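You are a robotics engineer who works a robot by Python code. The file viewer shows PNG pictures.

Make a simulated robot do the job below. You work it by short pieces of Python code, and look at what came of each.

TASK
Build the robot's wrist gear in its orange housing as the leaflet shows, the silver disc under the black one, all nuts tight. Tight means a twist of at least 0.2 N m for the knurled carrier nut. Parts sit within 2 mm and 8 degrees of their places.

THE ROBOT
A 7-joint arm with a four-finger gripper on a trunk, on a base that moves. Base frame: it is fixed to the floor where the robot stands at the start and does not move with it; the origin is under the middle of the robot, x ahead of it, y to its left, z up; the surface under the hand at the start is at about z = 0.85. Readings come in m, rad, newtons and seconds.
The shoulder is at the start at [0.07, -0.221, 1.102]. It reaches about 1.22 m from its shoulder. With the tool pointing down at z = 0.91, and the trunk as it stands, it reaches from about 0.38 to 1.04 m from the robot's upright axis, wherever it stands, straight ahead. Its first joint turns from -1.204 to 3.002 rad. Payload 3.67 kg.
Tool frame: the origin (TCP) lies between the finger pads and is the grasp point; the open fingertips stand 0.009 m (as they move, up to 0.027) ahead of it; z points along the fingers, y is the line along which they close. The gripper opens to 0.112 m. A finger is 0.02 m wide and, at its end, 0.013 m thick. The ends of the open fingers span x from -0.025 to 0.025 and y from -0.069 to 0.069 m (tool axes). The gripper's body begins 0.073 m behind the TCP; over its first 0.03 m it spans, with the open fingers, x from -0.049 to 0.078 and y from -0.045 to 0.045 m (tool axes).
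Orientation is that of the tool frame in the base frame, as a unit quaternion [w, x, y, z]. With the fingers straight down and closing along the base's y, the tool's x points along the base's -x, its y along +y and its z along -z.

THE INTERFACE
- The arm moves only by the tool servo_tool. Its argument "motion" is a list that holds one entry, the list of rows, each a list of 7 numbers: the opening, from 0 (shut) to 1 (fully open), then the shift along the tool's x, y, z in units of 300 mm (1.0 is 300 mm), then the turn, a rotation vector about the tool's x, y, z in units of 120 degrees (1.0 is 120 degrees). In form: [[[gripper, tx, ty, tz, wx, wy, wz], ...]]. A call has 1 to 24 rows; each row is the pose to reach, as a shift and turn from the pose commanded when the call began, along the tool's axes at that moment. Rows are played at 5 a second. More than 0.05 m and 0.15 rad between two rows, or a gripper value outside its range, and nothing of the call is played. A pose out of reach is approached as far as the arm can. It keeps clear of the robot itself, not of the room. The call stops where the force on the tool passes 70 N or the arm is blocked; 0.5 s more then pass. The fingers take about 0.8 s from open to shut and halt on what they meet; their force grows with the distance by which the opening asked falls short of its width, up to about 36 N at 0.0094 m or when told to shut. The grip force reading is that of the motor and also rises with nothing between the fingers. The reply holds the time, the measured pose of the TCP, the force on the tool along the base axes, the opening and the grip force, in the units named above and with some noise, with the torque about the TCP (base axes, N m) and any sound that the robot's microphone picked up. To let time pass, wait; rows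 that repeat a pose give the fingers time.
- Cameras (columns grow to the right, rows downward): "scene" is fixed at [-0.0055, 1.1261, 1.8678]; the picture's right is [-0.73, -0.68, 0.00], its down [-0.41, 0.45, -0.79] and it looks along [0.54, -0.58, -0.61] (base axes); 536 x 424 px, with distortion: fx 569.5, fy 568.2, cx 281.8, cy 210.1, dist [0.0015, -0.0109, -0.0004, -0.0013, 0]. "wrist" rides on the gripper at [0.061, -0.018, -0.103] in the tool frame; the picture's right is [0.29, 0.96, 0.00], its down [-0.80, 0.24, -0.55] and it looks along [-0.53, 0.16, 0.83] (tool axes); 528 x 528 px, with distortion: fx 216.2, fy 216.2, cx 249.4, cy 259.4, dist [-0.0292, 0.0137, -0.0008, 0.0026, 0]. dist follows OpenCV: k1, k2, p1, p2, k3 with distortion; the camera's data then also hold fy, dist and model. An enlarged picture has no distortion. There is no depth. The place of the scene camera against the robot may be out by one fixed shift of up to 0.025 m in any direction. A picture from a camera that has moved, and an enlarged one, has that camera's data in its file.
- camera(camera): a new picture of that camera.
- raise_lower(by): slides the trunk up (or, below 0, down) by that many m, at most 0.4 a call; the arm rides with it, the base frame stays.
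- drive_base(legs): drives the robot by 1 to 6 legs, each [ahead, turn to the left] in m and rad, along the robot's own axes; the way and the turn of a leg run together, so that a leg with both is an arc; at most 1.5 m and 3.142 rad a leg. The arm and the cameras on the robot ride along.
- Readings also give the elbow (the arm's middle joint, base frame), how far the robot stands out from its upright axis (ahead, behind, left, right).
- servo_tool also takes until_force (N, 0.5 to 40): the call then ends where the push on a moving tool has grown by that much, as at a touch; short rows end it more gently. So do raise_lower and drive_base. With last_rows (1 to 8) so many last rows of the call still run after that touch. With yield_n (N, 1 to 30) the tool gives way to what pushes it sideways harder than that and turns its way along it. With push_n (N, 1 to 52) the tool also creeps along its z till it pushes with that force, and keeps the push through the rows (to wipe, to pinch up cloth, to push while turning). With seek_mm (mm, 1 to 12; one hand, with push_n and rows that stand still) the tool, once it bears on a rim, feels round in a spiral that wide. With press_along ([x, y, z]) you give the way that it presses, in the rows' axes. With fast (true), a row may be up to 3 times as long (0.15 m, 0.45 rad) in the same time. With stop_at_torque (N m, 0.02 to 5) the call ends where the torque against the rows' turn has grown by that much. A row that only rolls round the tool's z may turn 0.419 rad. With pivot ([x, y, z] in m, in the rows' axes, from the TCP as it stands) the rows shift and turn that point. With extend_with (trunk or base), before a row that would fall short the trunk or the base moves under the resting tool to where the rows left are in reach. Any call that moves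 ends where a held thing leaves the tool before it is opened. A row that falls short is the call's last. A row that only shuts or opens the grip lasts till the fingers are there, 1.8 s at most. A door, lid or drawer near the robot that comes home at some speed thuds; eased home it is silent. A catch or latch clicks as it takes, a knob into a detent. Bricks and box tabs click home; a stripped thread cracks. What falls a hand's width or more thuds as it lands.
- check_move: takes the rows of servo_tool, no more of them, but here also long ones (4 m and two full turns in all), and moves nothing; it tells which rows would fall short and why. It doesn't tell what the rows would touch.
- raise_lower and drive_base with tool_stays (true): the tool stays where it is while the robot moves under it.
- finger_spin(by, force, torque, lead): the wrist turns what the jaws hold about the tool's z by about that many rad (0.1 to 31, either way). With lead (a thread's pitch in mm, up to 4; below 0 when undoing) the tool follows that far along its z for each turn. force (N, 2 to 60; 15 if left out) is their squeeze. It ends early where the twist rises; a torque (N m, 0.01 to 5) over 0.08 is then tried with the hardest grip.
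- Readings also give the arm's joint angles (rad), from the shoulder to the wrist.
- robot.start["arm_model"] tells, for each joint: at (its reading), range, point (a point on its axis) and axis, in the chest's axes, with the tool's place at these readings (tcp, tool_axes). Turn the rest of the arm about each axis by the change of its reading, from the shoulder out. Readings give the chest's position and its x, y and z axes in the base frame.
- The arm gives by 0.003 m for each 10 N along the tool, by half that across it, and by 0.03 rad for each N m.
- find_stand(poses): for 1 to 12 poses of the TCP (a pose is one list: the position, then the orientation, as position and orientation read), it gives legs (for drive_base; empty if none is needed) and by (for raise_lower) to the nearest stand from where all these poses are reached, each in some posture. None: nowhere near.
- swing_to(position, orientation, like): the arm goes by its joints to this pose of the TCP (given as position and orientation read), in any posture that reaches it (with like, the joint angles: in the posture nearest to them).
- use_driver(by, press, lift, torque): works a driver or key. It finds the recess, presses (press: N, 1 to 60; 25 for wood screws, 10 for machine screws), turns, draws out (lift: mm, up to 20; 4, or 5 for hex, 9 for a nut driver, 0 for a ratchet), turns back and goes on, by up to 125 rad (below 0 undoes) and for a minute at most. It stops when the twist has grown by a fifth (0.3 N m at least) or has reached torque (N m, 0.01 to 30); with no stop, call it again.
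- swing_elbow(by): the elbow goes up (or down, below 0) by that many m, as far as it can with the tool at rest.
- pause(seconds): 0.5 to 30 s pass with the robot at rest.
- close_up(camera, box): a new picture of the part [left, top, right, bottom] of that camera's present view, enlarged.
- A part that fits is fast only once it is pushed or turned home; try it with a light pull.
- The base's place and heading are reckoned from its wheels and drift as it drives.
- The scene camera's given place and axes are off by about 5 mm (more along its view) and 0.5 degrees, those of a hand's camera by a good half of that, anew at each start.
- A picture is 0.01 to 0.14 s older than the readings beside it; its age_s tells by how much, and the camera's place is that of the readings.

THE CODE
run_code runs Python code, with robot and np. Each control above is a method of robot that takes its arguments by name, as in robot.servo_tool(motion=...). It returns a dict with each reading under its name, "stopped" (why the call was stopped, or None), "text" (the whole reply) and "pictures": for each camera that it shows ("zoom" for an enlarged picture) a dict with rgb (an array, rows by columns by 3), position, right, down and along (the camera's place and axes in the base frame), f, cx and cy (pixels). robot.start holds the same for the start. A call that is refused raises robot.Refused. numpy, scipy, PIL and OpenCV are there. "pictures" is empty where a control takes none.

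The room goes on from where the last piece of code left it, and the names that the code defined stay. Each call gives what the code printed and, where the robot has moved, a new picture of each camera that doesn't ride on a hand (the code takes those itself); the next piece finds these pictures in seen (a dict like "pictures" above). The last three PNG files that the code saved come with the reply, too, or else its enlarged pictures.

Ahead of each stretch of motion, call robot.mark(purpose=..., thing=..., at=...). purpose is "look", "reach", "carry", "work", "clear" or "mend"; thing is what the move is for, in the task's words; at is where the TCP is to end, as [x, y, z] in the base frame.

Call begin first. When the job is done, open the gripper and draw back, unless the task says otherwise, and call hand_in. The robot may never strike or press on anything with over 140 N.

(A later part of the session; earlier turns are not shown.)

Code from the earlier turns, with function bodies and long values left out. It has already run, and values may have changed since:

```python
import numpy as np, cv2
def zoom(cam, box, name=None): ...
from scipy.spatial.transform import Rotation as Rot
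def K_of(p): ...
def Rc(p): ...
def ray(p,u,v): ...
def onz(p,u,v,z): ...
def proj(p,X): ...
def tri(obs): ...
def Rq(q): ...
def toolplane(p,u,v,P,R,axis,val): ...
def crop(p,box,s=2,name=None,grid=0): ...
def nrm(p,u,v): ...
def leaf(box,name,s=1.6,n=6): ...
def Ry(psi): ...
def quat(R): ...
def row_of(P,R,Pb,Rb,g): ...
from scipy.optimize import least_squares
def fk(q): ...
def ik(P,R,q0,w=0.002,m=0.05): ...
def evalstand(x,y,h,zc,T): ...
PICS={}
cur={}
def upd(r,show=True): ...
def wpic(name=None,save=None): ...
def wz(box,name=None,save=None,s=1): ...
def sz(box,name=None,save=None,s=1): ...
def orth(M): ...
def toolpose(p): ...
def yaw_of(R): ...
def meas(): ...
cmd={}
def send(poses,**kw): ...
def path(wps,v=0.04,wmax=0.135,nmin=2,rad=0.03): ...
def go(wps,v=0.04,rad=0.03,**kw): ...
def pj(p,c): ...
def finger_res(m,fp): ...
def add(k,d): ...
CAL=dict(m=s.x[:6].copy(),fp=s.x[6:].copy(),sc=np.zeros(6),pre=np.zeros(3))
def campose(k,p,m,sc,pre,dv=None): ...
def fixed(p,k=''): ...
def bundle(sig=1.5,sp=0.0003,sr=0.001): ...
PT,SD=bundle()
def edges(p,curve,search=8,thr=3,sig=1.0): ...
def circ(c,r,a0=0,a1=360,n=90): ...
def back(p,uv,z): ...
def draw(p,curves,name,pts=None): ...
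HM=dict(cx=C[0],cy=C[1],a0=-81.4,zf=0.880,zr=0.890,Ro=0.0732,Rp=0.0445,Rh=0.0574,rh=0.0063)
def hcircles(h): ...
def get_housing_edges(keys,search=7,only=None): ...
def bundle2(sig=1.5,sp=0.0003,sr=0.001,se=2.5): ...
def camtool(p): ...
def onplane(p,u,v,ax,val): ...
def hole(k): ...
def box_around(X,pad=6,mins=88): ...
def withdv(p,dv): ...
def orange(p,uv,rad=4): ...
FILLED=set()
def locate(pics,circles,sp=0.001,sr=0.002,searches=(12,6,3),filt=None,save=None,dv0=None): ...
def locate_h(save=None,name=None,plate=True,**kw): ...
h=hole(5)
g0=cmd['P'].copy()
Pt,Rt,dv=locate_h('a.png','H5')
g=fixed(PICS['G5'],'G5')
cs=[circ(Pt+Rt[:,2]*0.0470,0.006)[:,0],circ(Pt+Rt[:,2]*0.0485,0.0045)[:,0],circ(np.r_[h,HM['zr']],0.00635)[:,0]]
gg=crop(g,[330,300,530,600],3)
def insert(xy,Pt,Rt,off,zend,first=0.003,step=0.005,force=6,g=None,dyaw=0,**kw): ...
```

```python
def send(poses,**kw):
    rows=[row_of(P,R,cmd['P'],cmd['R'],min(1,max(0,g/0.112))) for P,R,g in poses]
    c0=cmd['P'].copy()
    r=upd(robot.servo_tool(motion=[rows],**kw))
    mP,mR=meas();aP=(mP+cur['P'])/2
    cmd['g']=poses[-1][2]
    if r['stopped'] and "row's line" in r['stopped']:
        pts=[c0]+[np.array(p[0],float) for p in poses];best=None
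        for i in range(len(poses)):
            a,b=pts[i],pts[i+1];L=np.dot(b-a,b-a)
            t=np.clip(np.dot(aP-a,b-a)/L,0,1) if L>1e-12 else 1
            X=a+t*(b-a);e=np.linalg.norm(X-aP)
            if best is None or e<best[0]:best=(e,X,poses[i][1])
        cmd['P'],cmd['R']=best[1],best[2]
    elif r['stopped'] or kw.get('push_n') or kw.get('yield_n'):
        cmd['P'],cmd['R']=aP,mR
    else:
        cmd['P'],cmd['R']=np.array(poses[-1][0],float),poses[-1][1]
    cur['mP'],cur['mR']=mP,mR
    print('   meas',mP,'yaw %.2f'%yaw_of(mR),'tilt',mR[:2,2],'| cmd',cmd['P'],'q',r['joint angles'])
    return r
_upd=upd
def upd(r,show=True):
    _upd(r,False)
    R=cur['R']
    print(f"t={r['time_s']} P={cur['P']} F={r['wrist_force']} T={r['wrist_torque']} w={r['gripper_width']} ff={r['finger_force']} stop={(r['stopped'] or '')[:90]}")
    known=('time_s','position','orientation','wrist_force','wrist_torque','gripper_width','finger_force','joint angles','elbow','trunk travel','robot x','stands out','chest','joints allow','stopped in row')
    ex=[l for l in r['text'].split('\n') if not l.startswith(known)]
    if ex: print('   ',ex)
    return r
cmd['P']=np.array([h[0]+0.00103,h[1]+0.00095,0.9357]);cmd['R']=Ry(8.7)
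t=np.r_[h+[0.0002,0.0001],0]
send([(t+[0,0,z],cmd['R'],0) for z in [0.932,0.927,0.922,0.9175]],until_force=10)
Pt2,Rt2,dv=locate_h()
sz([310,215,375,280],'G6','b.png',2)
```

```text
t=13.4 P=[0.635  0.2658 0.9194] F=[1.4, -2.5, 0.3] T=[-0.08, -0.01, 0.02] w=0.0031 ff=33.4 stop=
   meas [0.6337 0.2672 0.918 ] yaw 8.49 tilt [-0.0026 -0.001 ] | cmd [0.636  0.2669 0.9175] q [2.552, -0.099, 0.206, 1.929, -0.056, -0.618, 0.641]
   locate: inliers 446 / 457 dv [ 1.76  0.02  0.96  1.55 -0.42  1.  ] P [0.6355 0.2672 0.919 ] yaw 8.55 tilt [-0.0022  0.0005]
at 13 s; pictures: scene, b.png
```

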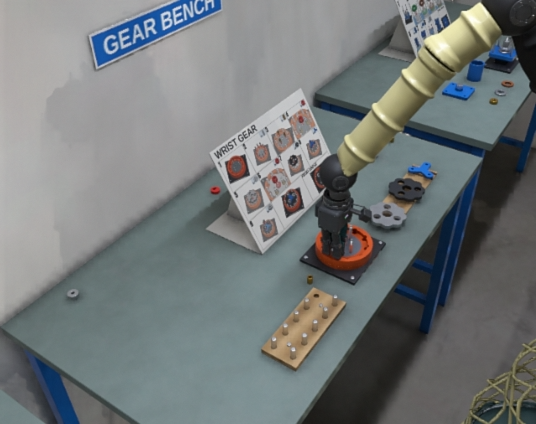

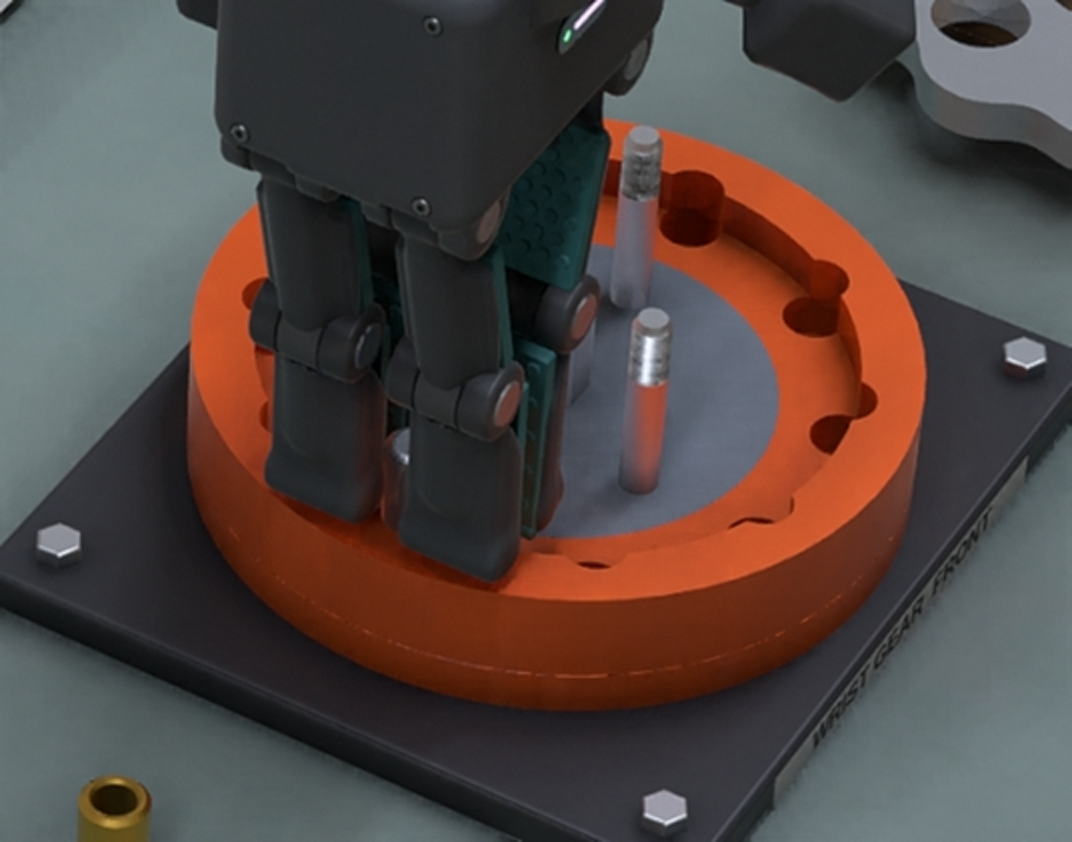

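```python
DATA=[]
def release(thing,g):
    robot.mark(purpose='clear',thing=thing,at=list(map(float,cmd['P'])))
    return send([(cmd['P'],cmd['R'],g)])
def passes_studs(a,b,m=0.014):
    a,b=np.array(a[:2]),np.array(b[:2])
    for s_ in ['At','Bt','Ct']:
        c=PT[s_][:2];t=np.clip(np.dot(c-a,b-a)/np.dot(b-a,b-a),0,1)
        if np.linalg.norm(a+t*(b-a)-c)<m:return True
    return False
def fetch_pin(n,src,psi):
    s_=PT[src];zg=0.9025;R=Ry(psi);p0=cmd['P'].copy()
    robot.mark(purpose='reach',thing=f'ring pin {n}',at=[float(s_[0]),float(s_[1]),zg])
    ps=path([([p0[0],p0[1],0.972],cmd['R'],cmd['g']),([s_[0],s_[1],0.955],R,0.021),([s_[0],s_[1],zg],R,0.021)],rad=0.022)
    r=send(ps+[(ps[-1][0],R,0.0)])
    assert not r['stopped'] and 0.002<r['gripper_width']<0.008,'grip?'
def carry_pin(n,k,save=None):
    h=hole(k);p0=cmd['P'].copy();R=cmd['R']
    zt=0.992 if passes_studs(p0,h,0.02) else 0.974
    robot.mark(purpose='carry',thing=f'ring pin {n}',at=[float(h[0]),float(h[1]),0.945])
    r=go([([p0[0],p0[1],max(0.97,zt-0.01)],R,0),([h[0],h[1],zt],R,0),([h[0],h[1],0.945],R,0)],rad=0.022)
    assert not r['stopped'] and 0.002<r['gripper_width']<0.008,'grip?'
    Pt,Rt,dv=locate_h(save,f'Hh{k}')
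    e=Pt+Rt[:,2]*0.0485-(cmd['P']-[0,0,0.0485]);print('   tip true-cmd mm',np.round(e*1e3,2));DATA.append(('hover',k,e))
    return Pt,Rt,e
def seat_pin(n,k,e,gain=0.5):
    h=hole(k);t=np.r_[h-gain*e[:2],0]
    robot.mark(purpose='work',thing=f'ring pin {n}',at=[float(h[0]),float(h[1]),0.919])
    r=send([(t+[0,0,z],cmd['R'],0) for z in [0.941,0.936,0.931,0.926,0.921,0.917]],until_force=10)
    Pt,Rt,dv=locate_h()
    e=Pt+Rt[:,2]*0.0485-(cmd['P']-[0,0,0.0485]);print('   seated true-cmd mm',np.round(e*1e3,2));DATA.append(('seat',k,e,r['wrist_force']))
    assert Pt[2]<0.9205,'not home'
    FILLED.add(k)
FILLED.add(5)
release('ring pin 1',0.014)
fetch_pin(2,'f1',8.7)
Pt,Rt,e=carry_pin(2,0,'a.png')
```

```text
t=14.0 P=[0.6352 0.2662 0.9191] F=[0.4, -0.5, -0.4] T=[-0.01, 0.0, 0.01] w=0.0142 ff=0.1 stop=
    ['mean force: [0.2, -0.85, -0.04]']
   meas [0.634  0.2675 0.9178] yaw 8.50 tilt [-0.0013 -0.002 ] | cmd [0.636  0.2669 0.9175] q [2.55, -0.101, 0.206, 1.929, -0.056, -0.618, 0.641]
t=16.5 P=[0.5408 0.3763 0.9045] F=[-0.1, -0.3, 0.4] T=[0.01, 0.01, -0.01] w=0.0047 ff=34.3 stop=
   meas [0.5419 0.3765 0.9031] yaw 8.41 tilt [ 0.0001 -0.0027] | cmd [0.543  0.3759 0.9025] q [2.527, -0.22, 0.401, 1.876, -0.108, -0.625, 0.906]
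t=19.1 P=[0.6507 0.1513 0.945 ] F=[-0.2, 0.8, -0.1] T=[0.02, -0.03, 0.02] w=0.0033 ff=33.3 stop=
   meas [0.6524 0.1522 0.9452] yaw 8.44 tilt [0.0002 0.0004] | cmd [0.6534 0.1521 0.945 ] q [2.648, 0.098, 0.136, 2.066, -0.267, -0.611, 0.665]
   locate: inliers 339 / 345 dv [-0.42 -0.38  0.54 -0.68 -1.56  0.31] P [0.6519 0.1518 0.9458] yaw 8.45 tilt [ 0.0017 -0.0003]
   tip true-cmd mm [-1.33 -0.26  0.76]
at 19 s; pictures: scene, a.png
```

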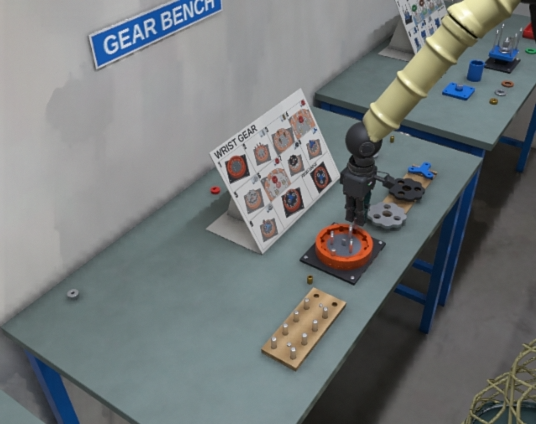

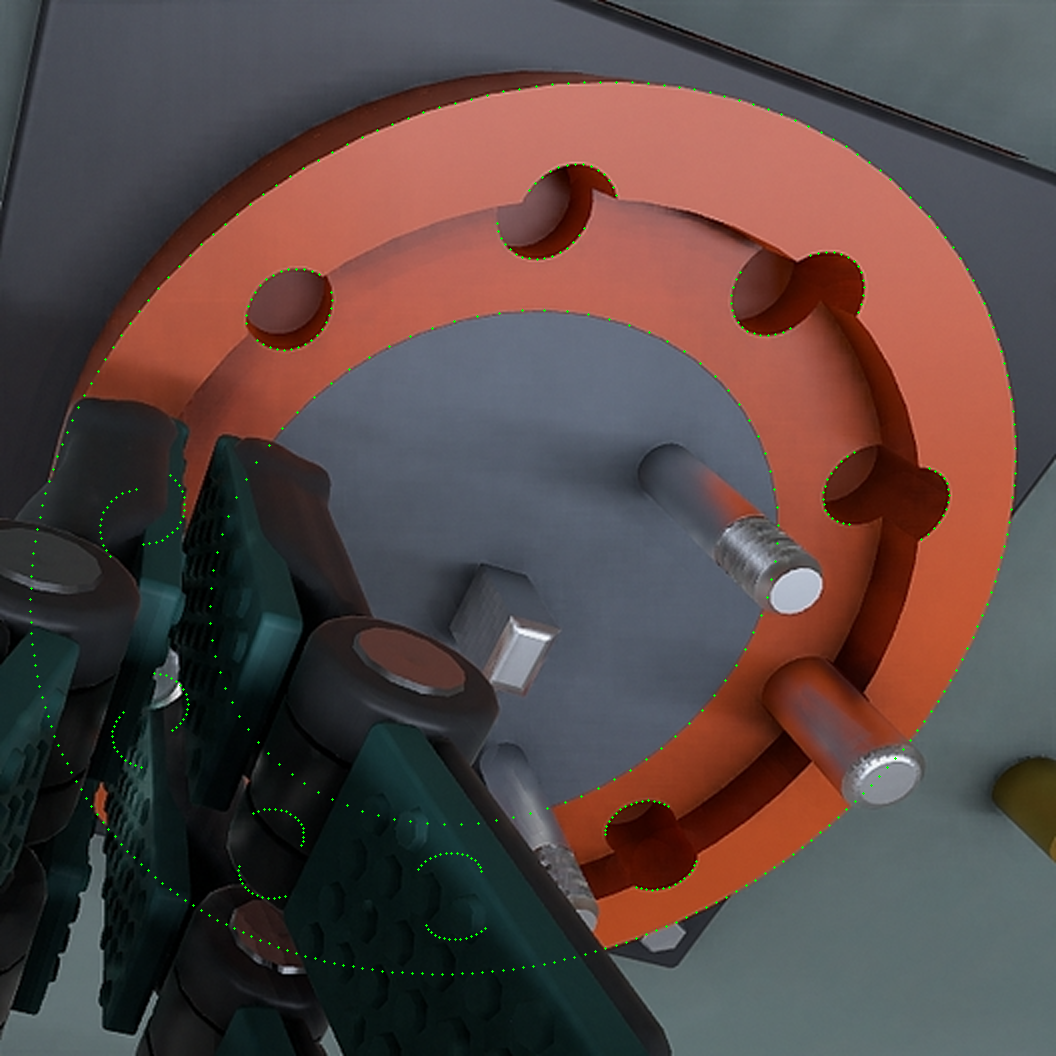

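```python
print(onz(withdv(PICS['Hh0'],np.array([-0.42,-0.38,0.54,-0.68,-1.56,0.31])/1e3),884,776,0.9084),hole(5))
seat_pin(2,0,e)
release('ring pin 2',0.013)
fetch_pin(3,'k2',44.7)
Pt,Rt,e=carry_pin(3,6,'a.png')
```

```text
[0.6351 0.2654 0.9084] [0.6358 0.2668]
t=20.8 P=[0.6511 0.1524 0.9195] F=[0.0, -2.6, 3.1] T=[-0.08, 0.03, -0.01] w=0.0033 ff=33.4 stop=
   meas [0.6526 0.1538 0.9186] yaw 8.46 tilt [ 0.0043 -0.0047] | cmd [0.654  0.1522 0.917 ] q [2.604, 0.084, 0.127, 2.068, -0.271, -0.562, 0.667]
   locate: inliers 330 / 337 dv [ 0.32 -1.16  0.88  0.43 -0.03  0.34] P [0.6529 0.1526 0.9195] yaw 8.48 tilt [ 0.0043 -0.0043]
   seated true-cmd mm [-0.91  0.22  2.5 ]
t=21.9 P=[0.6512 0.1523 0.9194] F=[-0.9, -0.4, -0.4] T=[-0.02, 0.03, -0.03] w=0.0129 ff=0.0 stop=
    ['mean force: [-0.4, -0.44, 0.67]']
   meas [0.6526 0.1525 0.9196] yaw 8.53 tilt [-0.0005 -0.0038] | cmd [0.654  0.1522 0.917 ] q [2.604, 0.087, 0.129, 2.068, -0.271, -0.564, 0.665]
t=25.4 P=[0.5834 0.4274 0.9046] F=[0.4, -0.2, -0.7] T=[-0.01, 0.04, -0.01] w=0.0035 ff=33.4 stop=
   meas [0.5849 0.4274 0.903 ] yaw 44.56 tilt [ 0.0008 -0.0043] | cmd [0.5857 0.4279 0.9025] q [2.389, -0.138, 0.482, 1.691, -0.344, -0.749, 0.442]
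t=27.6 P=[0.6005 0.2504 0.9463] F=[-0.1, 0.1, 0.0] T=[-0.01, 0.0, 0.03] w=0.0033 ff=33.4 stop=
   meas [0.6019 0.2505 0.9458] yaw 44.53 tilt [ 0.0015 -0.0028] | cmd [0.6038 0.2507 0.945 ] q [2.583, 0.08, 0.361, 2.011, -0.422, -0.668, 0.351]
   locate: inliers 422 / 425 dv [ 0.39  0.01  0.46 -0.25  0.97  1.49] P [0.6023 0.2505 0.9463] yaw 44.62 tilt [ 0.0005 -0.003 ]
   tip true-cmd mm [-1.43 -0.33  1.25]
at 28 s; pictures: scene, a.png
```

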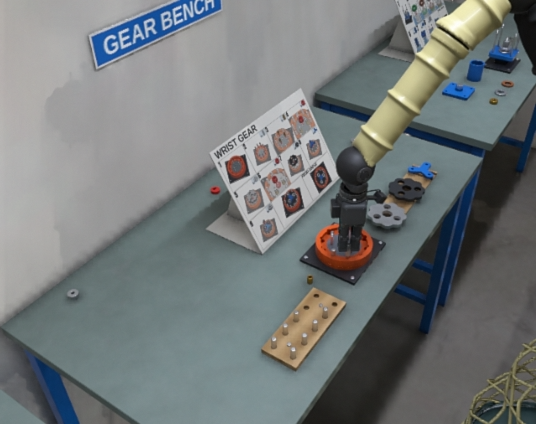

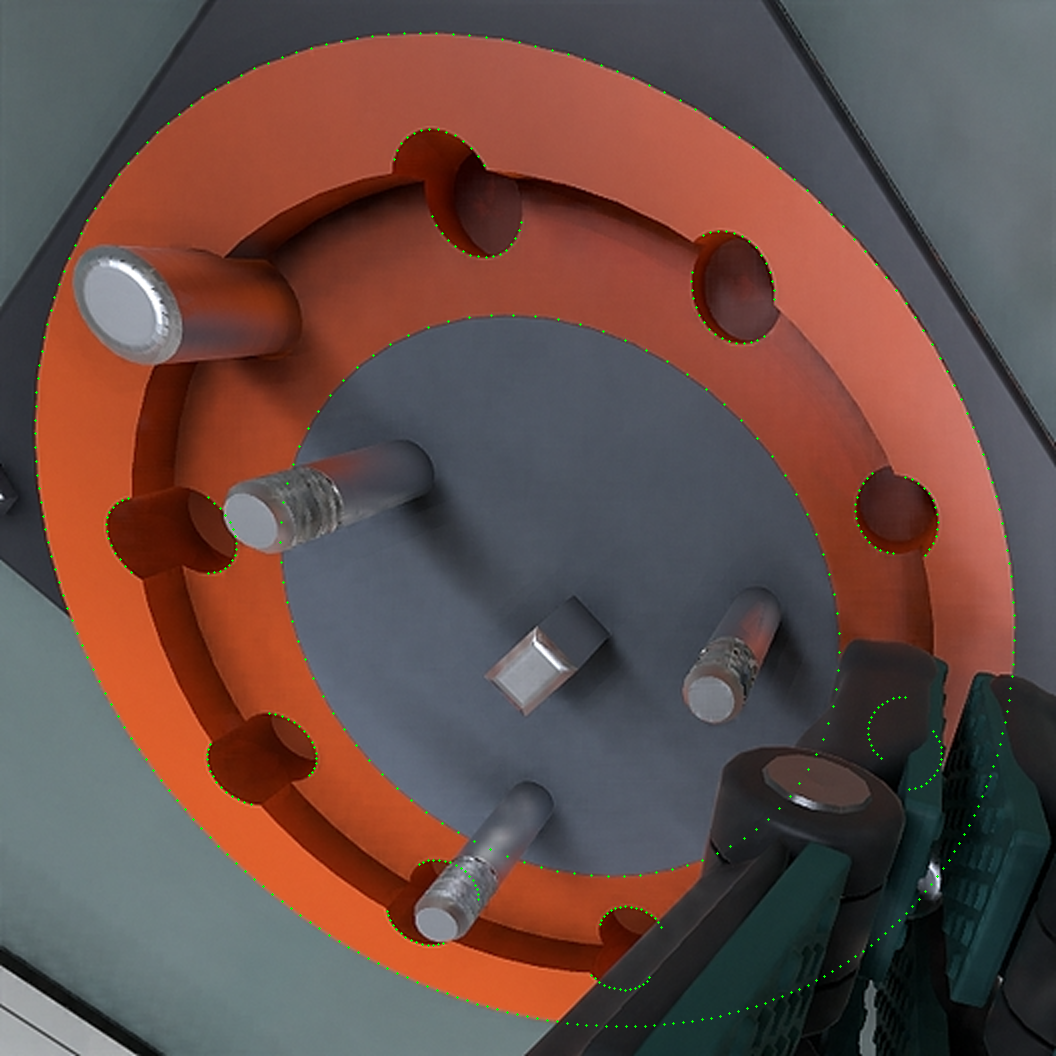

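```python
BIAS=np.array([-0.0010,-0.0002,0.0008])
def fetch_pin(n,src,psi):
    s_=PT[src]-BIAS;zg=0.9020;R=Ry(psi);p0=cmd['P'].copy()
    robot.mark(purpose='reach',thing=f'ring pin {n}',at=[float(s_[0]),float(s_[1]),zg])
    ps=path([([p0[0],p0[1],0.972],cmd['R'],cmd['g']),([s_[0],s_[1],0.955],R,0.021),([s_[0],s_[1],zg],R,0.021)],rad=0.022)
    r=send(ps+[(ps[-1][0],R,0.0)])
    assert not r['stopped'] and 0.002<r['gripper_width']<0.008,'grip?'
def carry_pin(n,k,save=None):
    h=hole(k)-BIAS[:2];p0=cmd['P'].copy();R=cmd['R']
    zt=0.992 if passes_studs(p0,h,0.02) else 0.976
    robot.mark(purpose='carry',thing=f'ring pin {n}',at=[float(h[0]),float(h[1]),0.944])
    r=go([([p0[0],p0[1],max(0.97,zt-0.01)],R,0),([h[0],h[1],zt],R,0),([h[0],h[1],0.944],R,0)],rad=0.022)
    assert not r['stopped'] and 0.002<r['gripper_width']<0.008,'grip?'
    Pt,Rt,dv=locate_h(save,f'Hh{k}')
    e=Pt+Rt[:,2]*0.0485-(cmd['P']-[0,0,0.0485]);print('   tip true-cmd mm',np.round(e*1e3,2));DATA.append(('hover',k,e))
    return Pt,Rt,e
def seat_pin(n,k,e,gain=0.5):
    h=hole(k);t=np.r_[h-(BIAS+gain*(e-BIAS))[:2],0]
    robot.mark(purpose='work',thing=f'ring pin {n}',at=[float(h[0]),float(h[1]),0.919])
    r=send([(t+[0,0,z],cmd['R'],0) for z in [0.9405,0.9355,0.931,0.926,0.921,0.917]],until_force=10)
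    Pt,Rt,dv=locate_h()
    e=Pt+Rt[:,2]*0.0485-(cmd['P']-[0,0,0.0485]);print('   seated true-cmd mm',np.round(e*1e3,2));DATA.append(('seat',k,e,r['wrist_force']))
    assert Pt[2]<0.9205,'not home'
    FILLED.add(k)
seat_pin(3,6,e);release('ring pin 3',0.013)
fetch_pin(4,'f2',44.7);Pt,Rt,e=carry_pin(4,1);seat_pin(4,1,e);release('ring pin 4',0.013)
fetch_pin(5,'k3',80.7);Pt,Rt,e=carry_pin(5,7,'a.png')
```

```text
t=29.2 P=[0.6034 0.2501 0.9187] F=[-3.5, -2.6, 1.8] T=[-0.06, 0.12, -0.03] w=0.0033 ff=33.0 stop=
   meas [0.603  0.2506 0.9178] yaw 44.59 tilt [-0.0031 -0.0057] | cmd [0.605 0.251 0.917] q [2.543, 0.065, 0.347, 2.011, -0.429, -0.627, 0.353]
   locate: inliers 389 / 399 dv [0.98 0.3  1.25 0.79 0.08 0.81] P [0.604  0.2509 0.919 ] yaw 44.64 tilt [-0.0032 -0.0049]
   seated true-cmd mm [-1.18 -0.27  2.04]
t=30.4 P=[0.6037 0.2499 0.9186] F=[-0.2, -0.3, 0.4] T=[-0.01, -0.01, 0.02] w=0.0125 ff=0.1 stop=
    ['mean force: [-1.25, 0.32, 0.22]']
   meas [0.6033 0.2504 0.9175] yaw 44.58 tilt [-0.0047 -0.0058] | cmd [0.605 0.251 0.917] q [2.543, 0.066, 0.347, 2.011, -0.429, -0.627, 0.351]
t=33.1 P=[0.5362 0.4209 0.9023] F=[-0.9, -1.2, -1.3] T=[-0.08, 0.05, 0.04] w=0.0048 ff=33.6 stop=
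   meas [0.5361 0.4218 0.902 ] yaw 44.51 tilt [-0.0035 -0.0014] | cmd [0.5372 0.4207 0.902 ] q [2.445, -0.175, 0.504, 1.782, -0.305, -0.695, 0.475]
t=36.2 P=[0.6846 0.1678 0.945 ] F=[0.2, 0.3, -0.9] T=[0.03, 0.01, -0.04] w=0.0031 ff=33.3 stop=
   meas [0.686  0.168  0.9423] yaw 44.54 tilt [-0.0005 -0.0026] | cmd [0.6864 0.1684 0.944 ] q [2.574, 0.227, 0.234, 1.974, -0.499, -0.705, 0.215]
   locate: inliers 281 / 287 dv [ 0.17 -0.9   2.46  1.32 -0.23  0.88] P [0.6862 0.1671 0.9448] yaw 44.59 tilt [-0.0002 -0.0013]
   tip true-cmd mm [-0.22 -1.29  0.8 ]
t=37.7 P=[0.6846 0.1691 0.9184] F=[-0.4, -0.2, 3.1] T=[0.01, 0.05, 0.0] w=0.0031 ff=32.9 stop=
   meas [0.6854 0.1673 0.9185] yaw 44.58 tilt [-0.0026 -0.0039] | cmd [0.686  0.1689 0.917 ] q [2.536, 0.211, 0.223, 1.979, -0.506, -0.658, 0.222]
   locate: inliers 268 / 280 dv [-0.18  1.2   0.22  0.67 -1.55  0.67] P [0.6852 0.1685 0.9187] yaw 44.61 tilt [-0.001  -0.0032]
   seated true-cmd mm [-0.87 -0.55  1.72]
t=38.5 P=[0.6841 0.1691 0.9169] F=[-0.2, -0.3, 0.0] T=[0.0, -0.01, -0.02] w=0.0128 ff=0.1 stop=
    ['mean force: [-0.73, 0.42, 1.36]']
   meas [0.6851 0.1693 0.9162] yaw 44.56 tilt [-0.0017  0.0009] | cmd [0.686  0.1689 0.917 ] q [2.536, 0.213, 0.225, 1.981, -0.506, -0.654, 0.222]
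t=41.9 P=[0.5776 0.474  0.9029] F=[-1.0, -1.4, 0.1] T=[-0.08, 0.04, -0.01] w=0.004 ff=33.0 stop=
   meas [0.5783 0.4726 0.902 ] yaw 80.77 tilt [-0.0038 -0.0012] | cmd [0.5798 0.4725 0.902 ] q [2.29, -0.089, 0.616, 1.592, -0.536, -0.85, -0.026]
t=44.5 P=[0.586  0.2174 0.9445] F=[-1.5, -0.7, -0.8] T=[-0.01, -0.01, 0.01] w=0.004 ff=33.1 stop=
   meas [0.5877 0.2182 0.9445] yaw 80.78 tilt [-0.0043  0.0009] | cmd [0.5883 0.219  0.944 ] q [2.573, 0.23, 0.433, 2.091, -0.661, -0.705, -0.091]
   locate: inliers 393 / 396 dv [ 0.33 -0.12  0.27  0.16  0.72  1.06] P [0.588  0.218  0.9448] yaw 80.84 tilt [-0.005   0.0011]
   tip true-cmd mm [-0.55 -0.94  0.77]
at 45 s; pictures: scene, a.png
```

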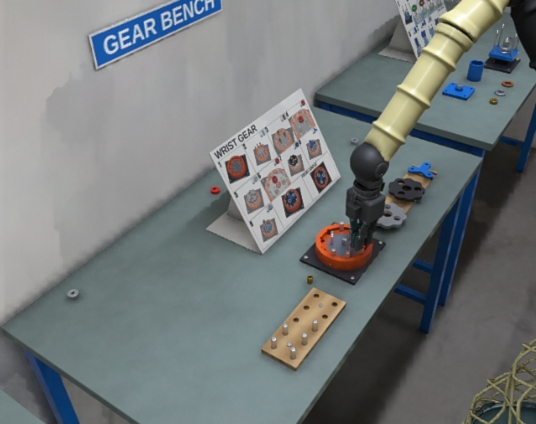

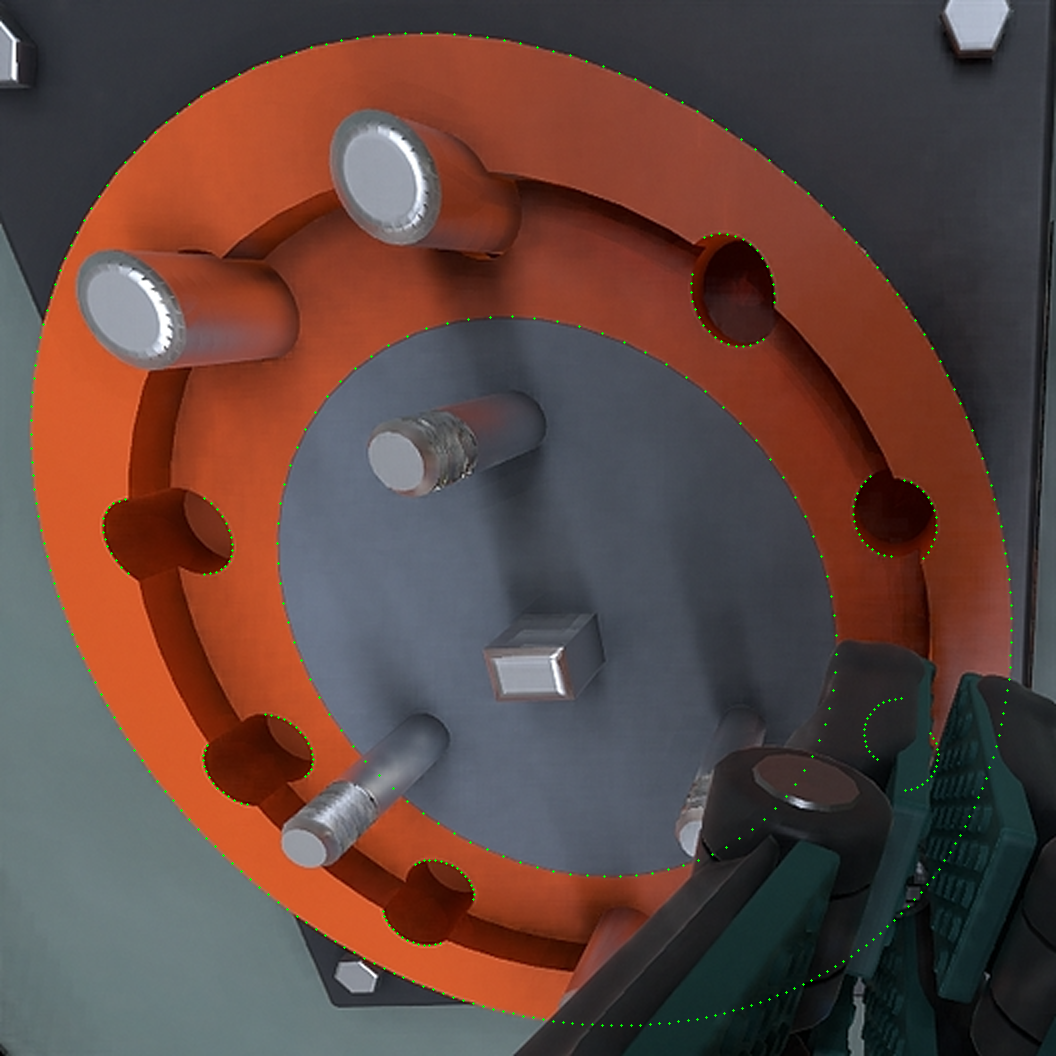

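```python
BIAS=np.array([-0.0005,-0.0002,0.0008])
seat_pin(5,7,e,0.4);release('ring pin 5',0.013)
fetch_pin(6,'f3',80.7);Pt,Rt,e=carry_pin(6,2);seat_pin(6,2,e,0.4);release('ring pin 6',0.013)
fetch_pin(7,'k4',116.7);Pt,Rt,e=carry_pin(7,8,'a.png')
```

```text
t=46.0 P=[0.587  0.2189 0.9181] F=[0.0, -0.3, -0.6] T=[-0.01, 0.04, -0.01] w=0.004 ff=33.7 stop=
   meas [0.588  0.2187 0.9182] yaw 80.86 tilt [-0.0046  0.0017] | cmd [0.5878 0.2193 0.917 ] q [2.536, 0.211, 0.419, 2.096, -0.686, -0.656, -0.072]
   locate: inliers 384 / 388 dv [-0.2  -0.09  0.6  -0.5   0.67  0.45] P [0.5878 0.2186 0.9188] yaw 80.89 tilt [-0.0052  0.0012]
   seated true-cmd mm [-0.25 -0.64  1.85]
t=46.7 P=[0.5867 0.2193 0.9177] F=[0.1, -0.7, 0.2] T=[0.0, 0.01, 0.0] w=0.0131 ff=0.1 stop=
    ['mean force: [0.19, -0.41, 0.13]']
   meas [0.5879 0.2191 0.9179] yaw 80.86 tilt [-0.0035  0.0013] | cmd [0.5878 0.2193 0.917 ] q [2.536, 0.209, 0.419, 2.096, -0.686, -0.654, -0.07]
t=49.8 P=[0.5283 0.4668 0.9016] F=[-0.5, -0.6, 0.5] T=[-0.03, 0.03, -0.01] w=0.004 ff=33.3 stop=
   meas [0.5289 0.4643 0.9025] yaw 80.78 tilt [-0.0025  0.    ] | cmd [0.5299 0.465  0.902 ] q [2.344, -0.119, 0.637, 1.689, -0.525, -0.792, 0.037]
t=53.0 P=[0.6997 0.2004 0.9457] F=[0.6, -0.5, 0.2] T=[0.0, 0.03, -0.05] w=0.0034 ff=33.5 stop=
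   meas [0.7017 0.1997 0.9454] yaw 80.85 tilt [0.0002 0.0008] | cmd [0.7024 0.2002 0.944 ] q [2.485, 0.333, 0.389, 1.899, -0.698, -0.819, -0.241]
   locate: inliers 244 / 257 dv [-0.17  0.09 -0.12  0.87 -0.01  0.19] P [0.7015 0.1998 0.9452] yaw 80.86 tilt [0.0002 0.0017]
   tip true-cmd mm [-0.87 -0.33  1.23]
t=54.5 P=[0.7002 0.1998 0.9198] F=[0.2, -1.8, 0.8] T=[-0.06, -0.01, -0.01] w=0.0034 ff=33.9 stop=
   meas [0.7014 0.2012 0.918 ] yaw 80.83 tilt [-0.0005  0.0007] | cmd [0.7025 0.2003 0.917 ] q [2.45, 0.323, 0.38, 1.902, -0.721, -0.78, -0.225]
   locate: inliers 230 / 241 dv [ 0.39 -1.22  0.9   0.78 -0.04  0.35] P [0.7018 0.2    0.919 ] yaw 80.85 tilt [-0.0005  0.0015]
   seated true-cmd mm [-0.74 -0.21  1.95]
t=55.1 P=[0.7014 0.2008 0.9182] F=[-0.5, 0.0, -0.3] T=[-0.06, -0.01, 0.01] w=0.0129 ff=0.1 stop=
    ['mean force: [0.1, -0.5, 0.76]']
   meas [0.7028 0.2015 0.9168] yaw 80.86 tilt [-0.0002 -0.0005] | cmd [0.7025 0.2003 0.917 ] q [2.449, 0.323, 0.379, 1.902, -0.723, -0.777, -0.225]
t=58.6 P=[0.5704 0.517  0.9026] F=[0.4, -0.1, 0.5] T=[-0.01, 0.0, -0.02] w=0.0048 ff=33.5 stop=
   meas [0.5714 0.5162 0.9029] yaw 116.83 tilt [0.0024 0.0007] | cmd [0.5725 0.5171 0.902 ] q [2.19, -0.072, 0.745, 1.492, -0.696, -0.953, -0.534]
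t=61.7 P=[0.5912 0.182  0.9453] F=[-0.7, 0.1, -0.4] T=[0.04, 0.01, -0.02] w=0.004 ff=33.2 stop=
   meas [0.5935 0.1833 0.9448] yaw 116.76 tilt [0.0006 0.002 ] | cmd [0.5932 0.1836 0.944 ] q [2.536, 0.412, 0.508, 2.14, -0.892, -0.808, -0.567]
   locate: inliers 319 / 330 dv [-0.47 -0.62  1.03 -0.11  0.97 -0.02] P [0.593  0.1827 0.9458] yaw 116.76 tilt [-0.0004  0.0019]
   tip true-cmd mm [-0.25 -0.81  1.79]
at 62 s; pictures: scene, a.png
```

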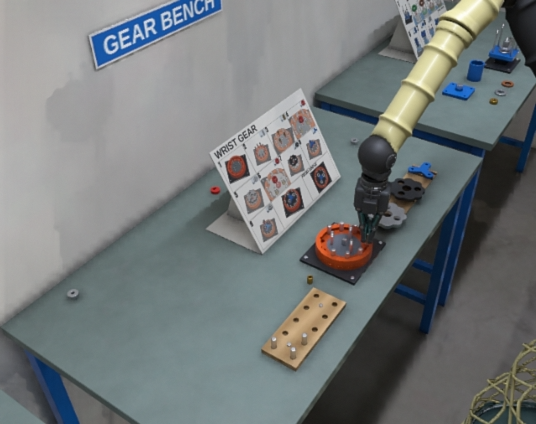

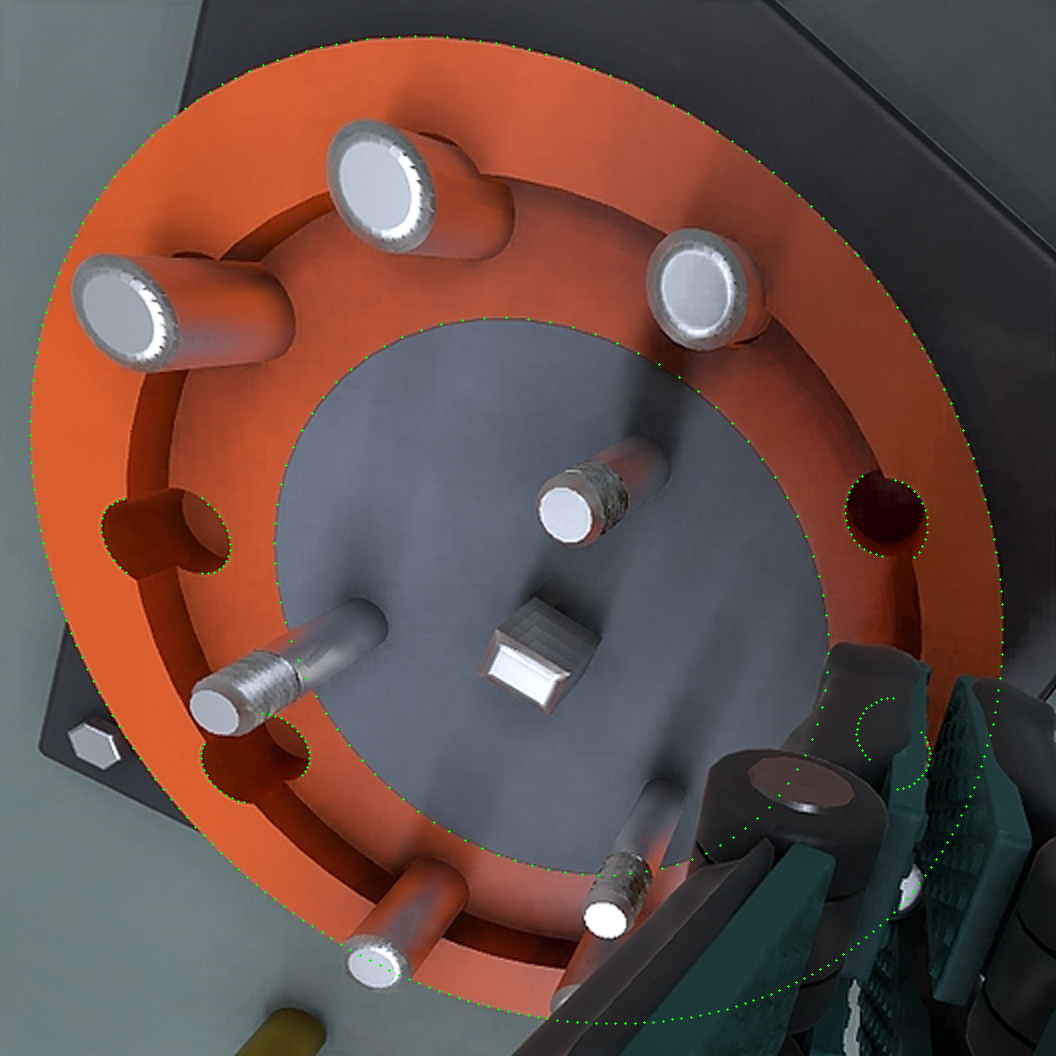

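```python
def check(poses):
    t=robot.check_move(motion=[[row_of(P,R,cmd['P'],cmd['R'],min(1,max(0,g/0.112))) for P,R,g in poses]])['text']
    if not t.startswith('every row'):print('CHECK',t)
    return t.startswith('every row')
_send=send
def send(poses,chk=True,**kw):
    if chk and len(poses)>1: assert check(poses)
    return _send(poses,**kw)
seat_pin(7,8,e,0.4);release('ring pin 7',0.013)
fetch_pin(8,'f4',116.7);Pt,Rt,e=carry_pin(8,3);seat_pin(8,3,e,0.4);release('ring pin 8',0.013)
fetch_pin(9,'k5',152.7);Pt,Rt,e=carry_pin(9,9,'a.png')
```

```text
t=63.2 P=[0.5915 0.1837 0.9191] F=[1.0, -1.9, -1.3] T=[-0.11, -0.02, -0.01] w=0.004 ff=33.6 stop=
   meas [0.5928 0.1837 0.9178] yaw 116.82 tilt [-0.001   0.0008] | cmd [0.5931 0.1838 0.917 ] q [2.498, 0.394, 0.494, 2.143, -0.932, -0.764, -0.538]
   locate: inliers 304 / 310 dv [ 0.03 -0.34  0.85 -1.09  0.14 -0.06] P [0.5929 0.1834 0.9186] yaw 116.82 tilt [-0.0011 -0.0003]
   seated true-cmd mm [-0.31 -0.46  1.63]
t=64.1 P=[0.5916 0.185  0.9185] F=[-0.1, 0.2, 0.0] T=[0.0, 0.0, 0.02] w=0.0127 ff=0.1 stop=
    ['mean force: [0.16, -0.46, -0.1]']
   meas [0.5921 0.184  0.9176] yaw 116.72 tilt [ 0.0001 -0.0024] | cmd [0.5931 0.1838 0.917 ] q [2.496, 0.393, 0.494, 2.143, -0.932, -0.763, -0.538]
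t=67.6 P=[0.5219 0.5091 0.9042] F=[-0.9, -0.8, -1.1] T=[0.01, 0.05, -0.02] w=0.0042 ff=33.9 stop=
   meas [0.5221 0.5104 0.9022] yaw 116.82 tilt [-0.0001  0.0051] | cmd [0.5231 0.5096 0.902 ] q [2.236, -0.091, 0.764, 1.587, -0.696, -0.902, -0.459]
t=70.7 P=[0.696  0.2354 0.9446] F=[-0.5, -0.9, 0.6] T=[0.0, -0.04, 0.0] w=0.0042 ff=33.1 stop=
   meas [0.6972 0.2352 0.9443] yaw 116.79 tilt [-0.0012 -0.0013] | cmd [0.697  0.2357 0.944 ] q [2.388, 0.4, 0.56, 1.852, -0.857, -0.932, -0.714]
   locate: inliers 205 / 209 dv [-0.06  0.7   0.51  0.37 -0.08  0.16] P [0.6971 0.2359 0.9448] yaw 116.80 tilt [-0.0012 -0.0009]
   tip true-cmd mm [0.09 0.19 0.81]
t=72.2 P=[0.6949 0.2354 0.9178] F=[-0.5, -0.1, -0.8] T=[-0.03, 0.03, 0.0] w=0.0042 ff=33.6 stop=
   meas [0.6952 0.2353 0.9178] yaw 116.77 tilt [-0.0008 -0.0029] | cmd [0.6967 0.2355 0.917 ] q [2.36, 0.387, 0.543, 1.857, -0.873, -0.892, -0.703]
   locate: inliers 186 / 190 dv [1.6  0.41 1.03 0.4  0.78 0.46] P [0.6968 0.2357 0.9188] yaw 116.80 tilt [-0.0016 -0.0025]
   seated true-cmd mm [0.02 0.02 1.83]
t=72.7 P=[0.6953 0.2353 0.9174] F=[-0.2, 0.0, -0.1] T=[-0.01, -0.01, 0.02] w=0.0126 ff=0.1 stop=
    ['mean force: [-0.43, -0.7, 0.33]']
   meas [0.6956 0.2352 0.9175] yaw 116.78 tilt [-0.001  -0.0021] | cmd [0.6967 0.2355 0.917 ] q [2.36, 0.387, 0.543, 1.857, -0.873, -0.89, -0.705]
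t=76.6 P=[0.5638 0.5619 0.9035] F=[0.1, 0.8, 1.5] T=[0.0, 0.07, 0.03] w=0.0036 ff=34.2 stop=
   meas [0.5643 0.5624 0.9026] yaw 152.59 tilt [-0.0013 -0.0013] | cmd [0.5658 0.5616 0.902 ] q [2.077, -0.073, 0.878, 1.37, -0.829, -1.073, -1.089]
t=80.2 P=[0.6179 0.1576 0.9456] F=[0.7, 0.0, 0.3] T=[0.01, -0.03, 0.03] w=0.0032 ff=33.7 stop=
   meas [0.6173 0.1587 0.9436] yaw 152.61 tilt [-0.0024 -0.0008] | cmd [0.6185 0.1581 0.944 ] q [2.45, 0.599, 0.618, 2.124, -1.063, -0.974, -1.131]
   locate: inliers 246 / 252 dv [ 1.85 -0.58  1.83  0.46 -0.31  0.18] P [0.6192 0.1582 0.9455] yaw 152.62 tilt [-0.0021 -0.0003]
   tip true-cmd mm [0.62 0.07 1.47]
at 80 s; pictures: scene, a.png
```

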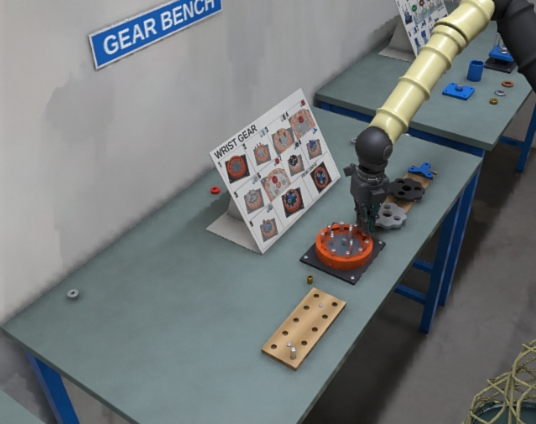

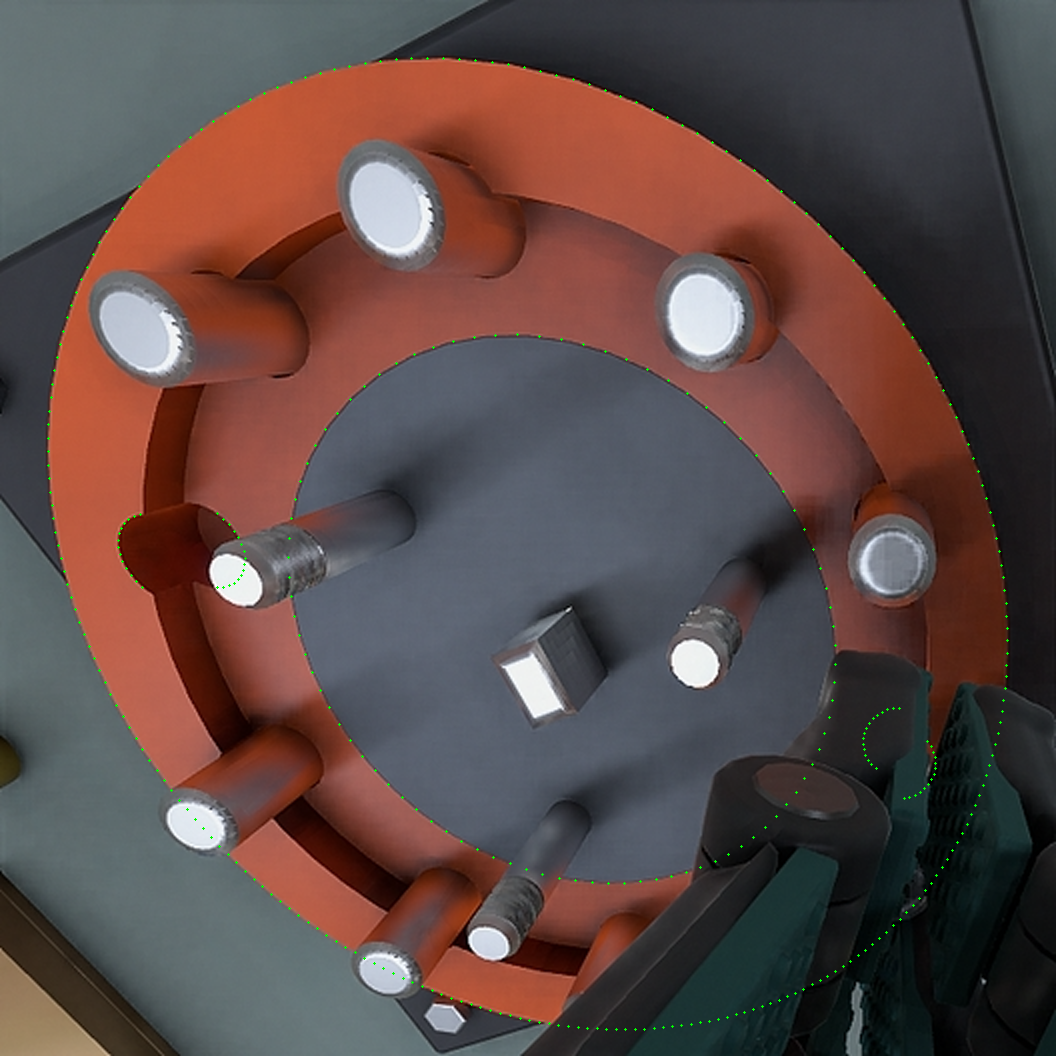

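```python
BIAS=np.array([0.0,0.0,0.0008])
seat_pin(9,9,e,0.5);release('ring pin 9',0.013)
fetch_pin(10,'f5',152.7)
wpic('W10','b.png')
Pt,Rt,e=carry_pin(10,4)
wpic('W11','a.png')
pz=wz(box_around(np.array([[0.62,0.35,0.85],[0.65,0.38,0.875]])),'B3','c.png',2)
PICS['B3']['dv']=locate_h()[2]
seat_pin(10,4,e,0.5)
```

```text
t=81.7 P=[0.6165 0.1583 0.918 ] F=[1.1, -3.8, 3.6] T=[-0.12, -0.04, 0.03] w=0.0032 ff=32.8 stop=
   meas [0.6167 0.1588 0.919 ] yaw 152.60 tilt [-0.0025 -0.0011] | cmd [0.6176 0.1578 0.917 ] q [2.421, 0.578, 0.595, 2.131, -1.096, -0.927, -1.108]
   locate: inliers 233 / 240 dv [ 1.42 -0.51  0.32 -0.58 -0.82  0.7 ] P [0.6181 0.1583 0.9194] yaw 152.64 tilt [-0.0017 -0.0017]
   seated true-cmd mm [0.41 0.41 2.36]
t=83.2 P=[0.6162 0.1584 0.9182] F=[0.3, 0.0, 0.3] T=[0.0, 0.02, 0.01] w=0.0128 ff=0.1 stop=
    ['mean force: [0.78, -0.63, 0.47]']
   meas [0.6169 0.1594 0.918 ] yaw 152.72 tilt [ 0.0003 -0.0034] | cmd [0.6176 0.1578 0.917 ] q [2.423, 0.576, 0.595, 2.133, -1.098, -0.927, -1.107]
t=87.1 P=[0.5134 0.5547 0.9024] F=[0.2, -0.6, 0.1] T=[-0.02, -0.01, 0.02] w=0.0036 ff=33.4 stop=
   meas [0.5159 0.555  0.9009] yaw 152.74 tilt [-0.0027  0.0016] | cmd [0.5159 0.5539 0.902 ] q [2.121, -0.089, 0.89, 1.47, -0.829, -1.028, -1.007]
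t=90.2 P=[0.6685 0.2614 0.945 ] F=[-0.1, -0.1, -0.3] T=[-0.01, -0.02, 0.04] w=0.0029 ff=33.2 stop=
   meas [0.6703 0.2609 0.9446] yaw 152.70 tilt [-0.002   0.0017] | cmd [0.6712 0.261  0.944 ] q [2.311, 0.449, 0.71, 1.866, -0.974, -1.012, -1.204]
   locate: inliers 172 / 179 dv [0.73 0.12 0.95 0.11 1.18 0.29] P [0.6711 0.261  0.9456] yaw 152.72 tilt [-0.0032  0.0018]
   tip true-cmd mm [-0.31  0.12  1.59]
   locate: inliers 173 / 180 dv [0.72 0.11 0.99 0.4  1.07 0.3 ] P [0.6711 0.261  0.9456] yaw 152.72 tilt [-0.0031  0.0021]
t=91.8 P=[0.6692 0.2615 0.9195] F=[1.5, -2.2, 0.1] T=[-0.07, -0.04, 0.02] w=0.0029 ff=33.4 stop=
   meas [0.6701 0.2612 0.917 ] yaw 152.66 tilt [-0.0028 -0.0009] | cmd [0.6714 0.2609 0.917 ] q [2.279, 0.438, 0.696, 1.869, -1.004, -0.977, -1.187]
   locate: inliers 159 / 163 dv [ 1.45 -0.    1.46 -0.14  0.84  0.33] P [0.6715 0.2612 0.9184] yaw 152.68 tilt [-0.0036 -0.001 ]
   seated true-cmd mm [-0.04  0.19  1.43]
at 92 s; pictures: scene, b.png, a.png, c.png
```

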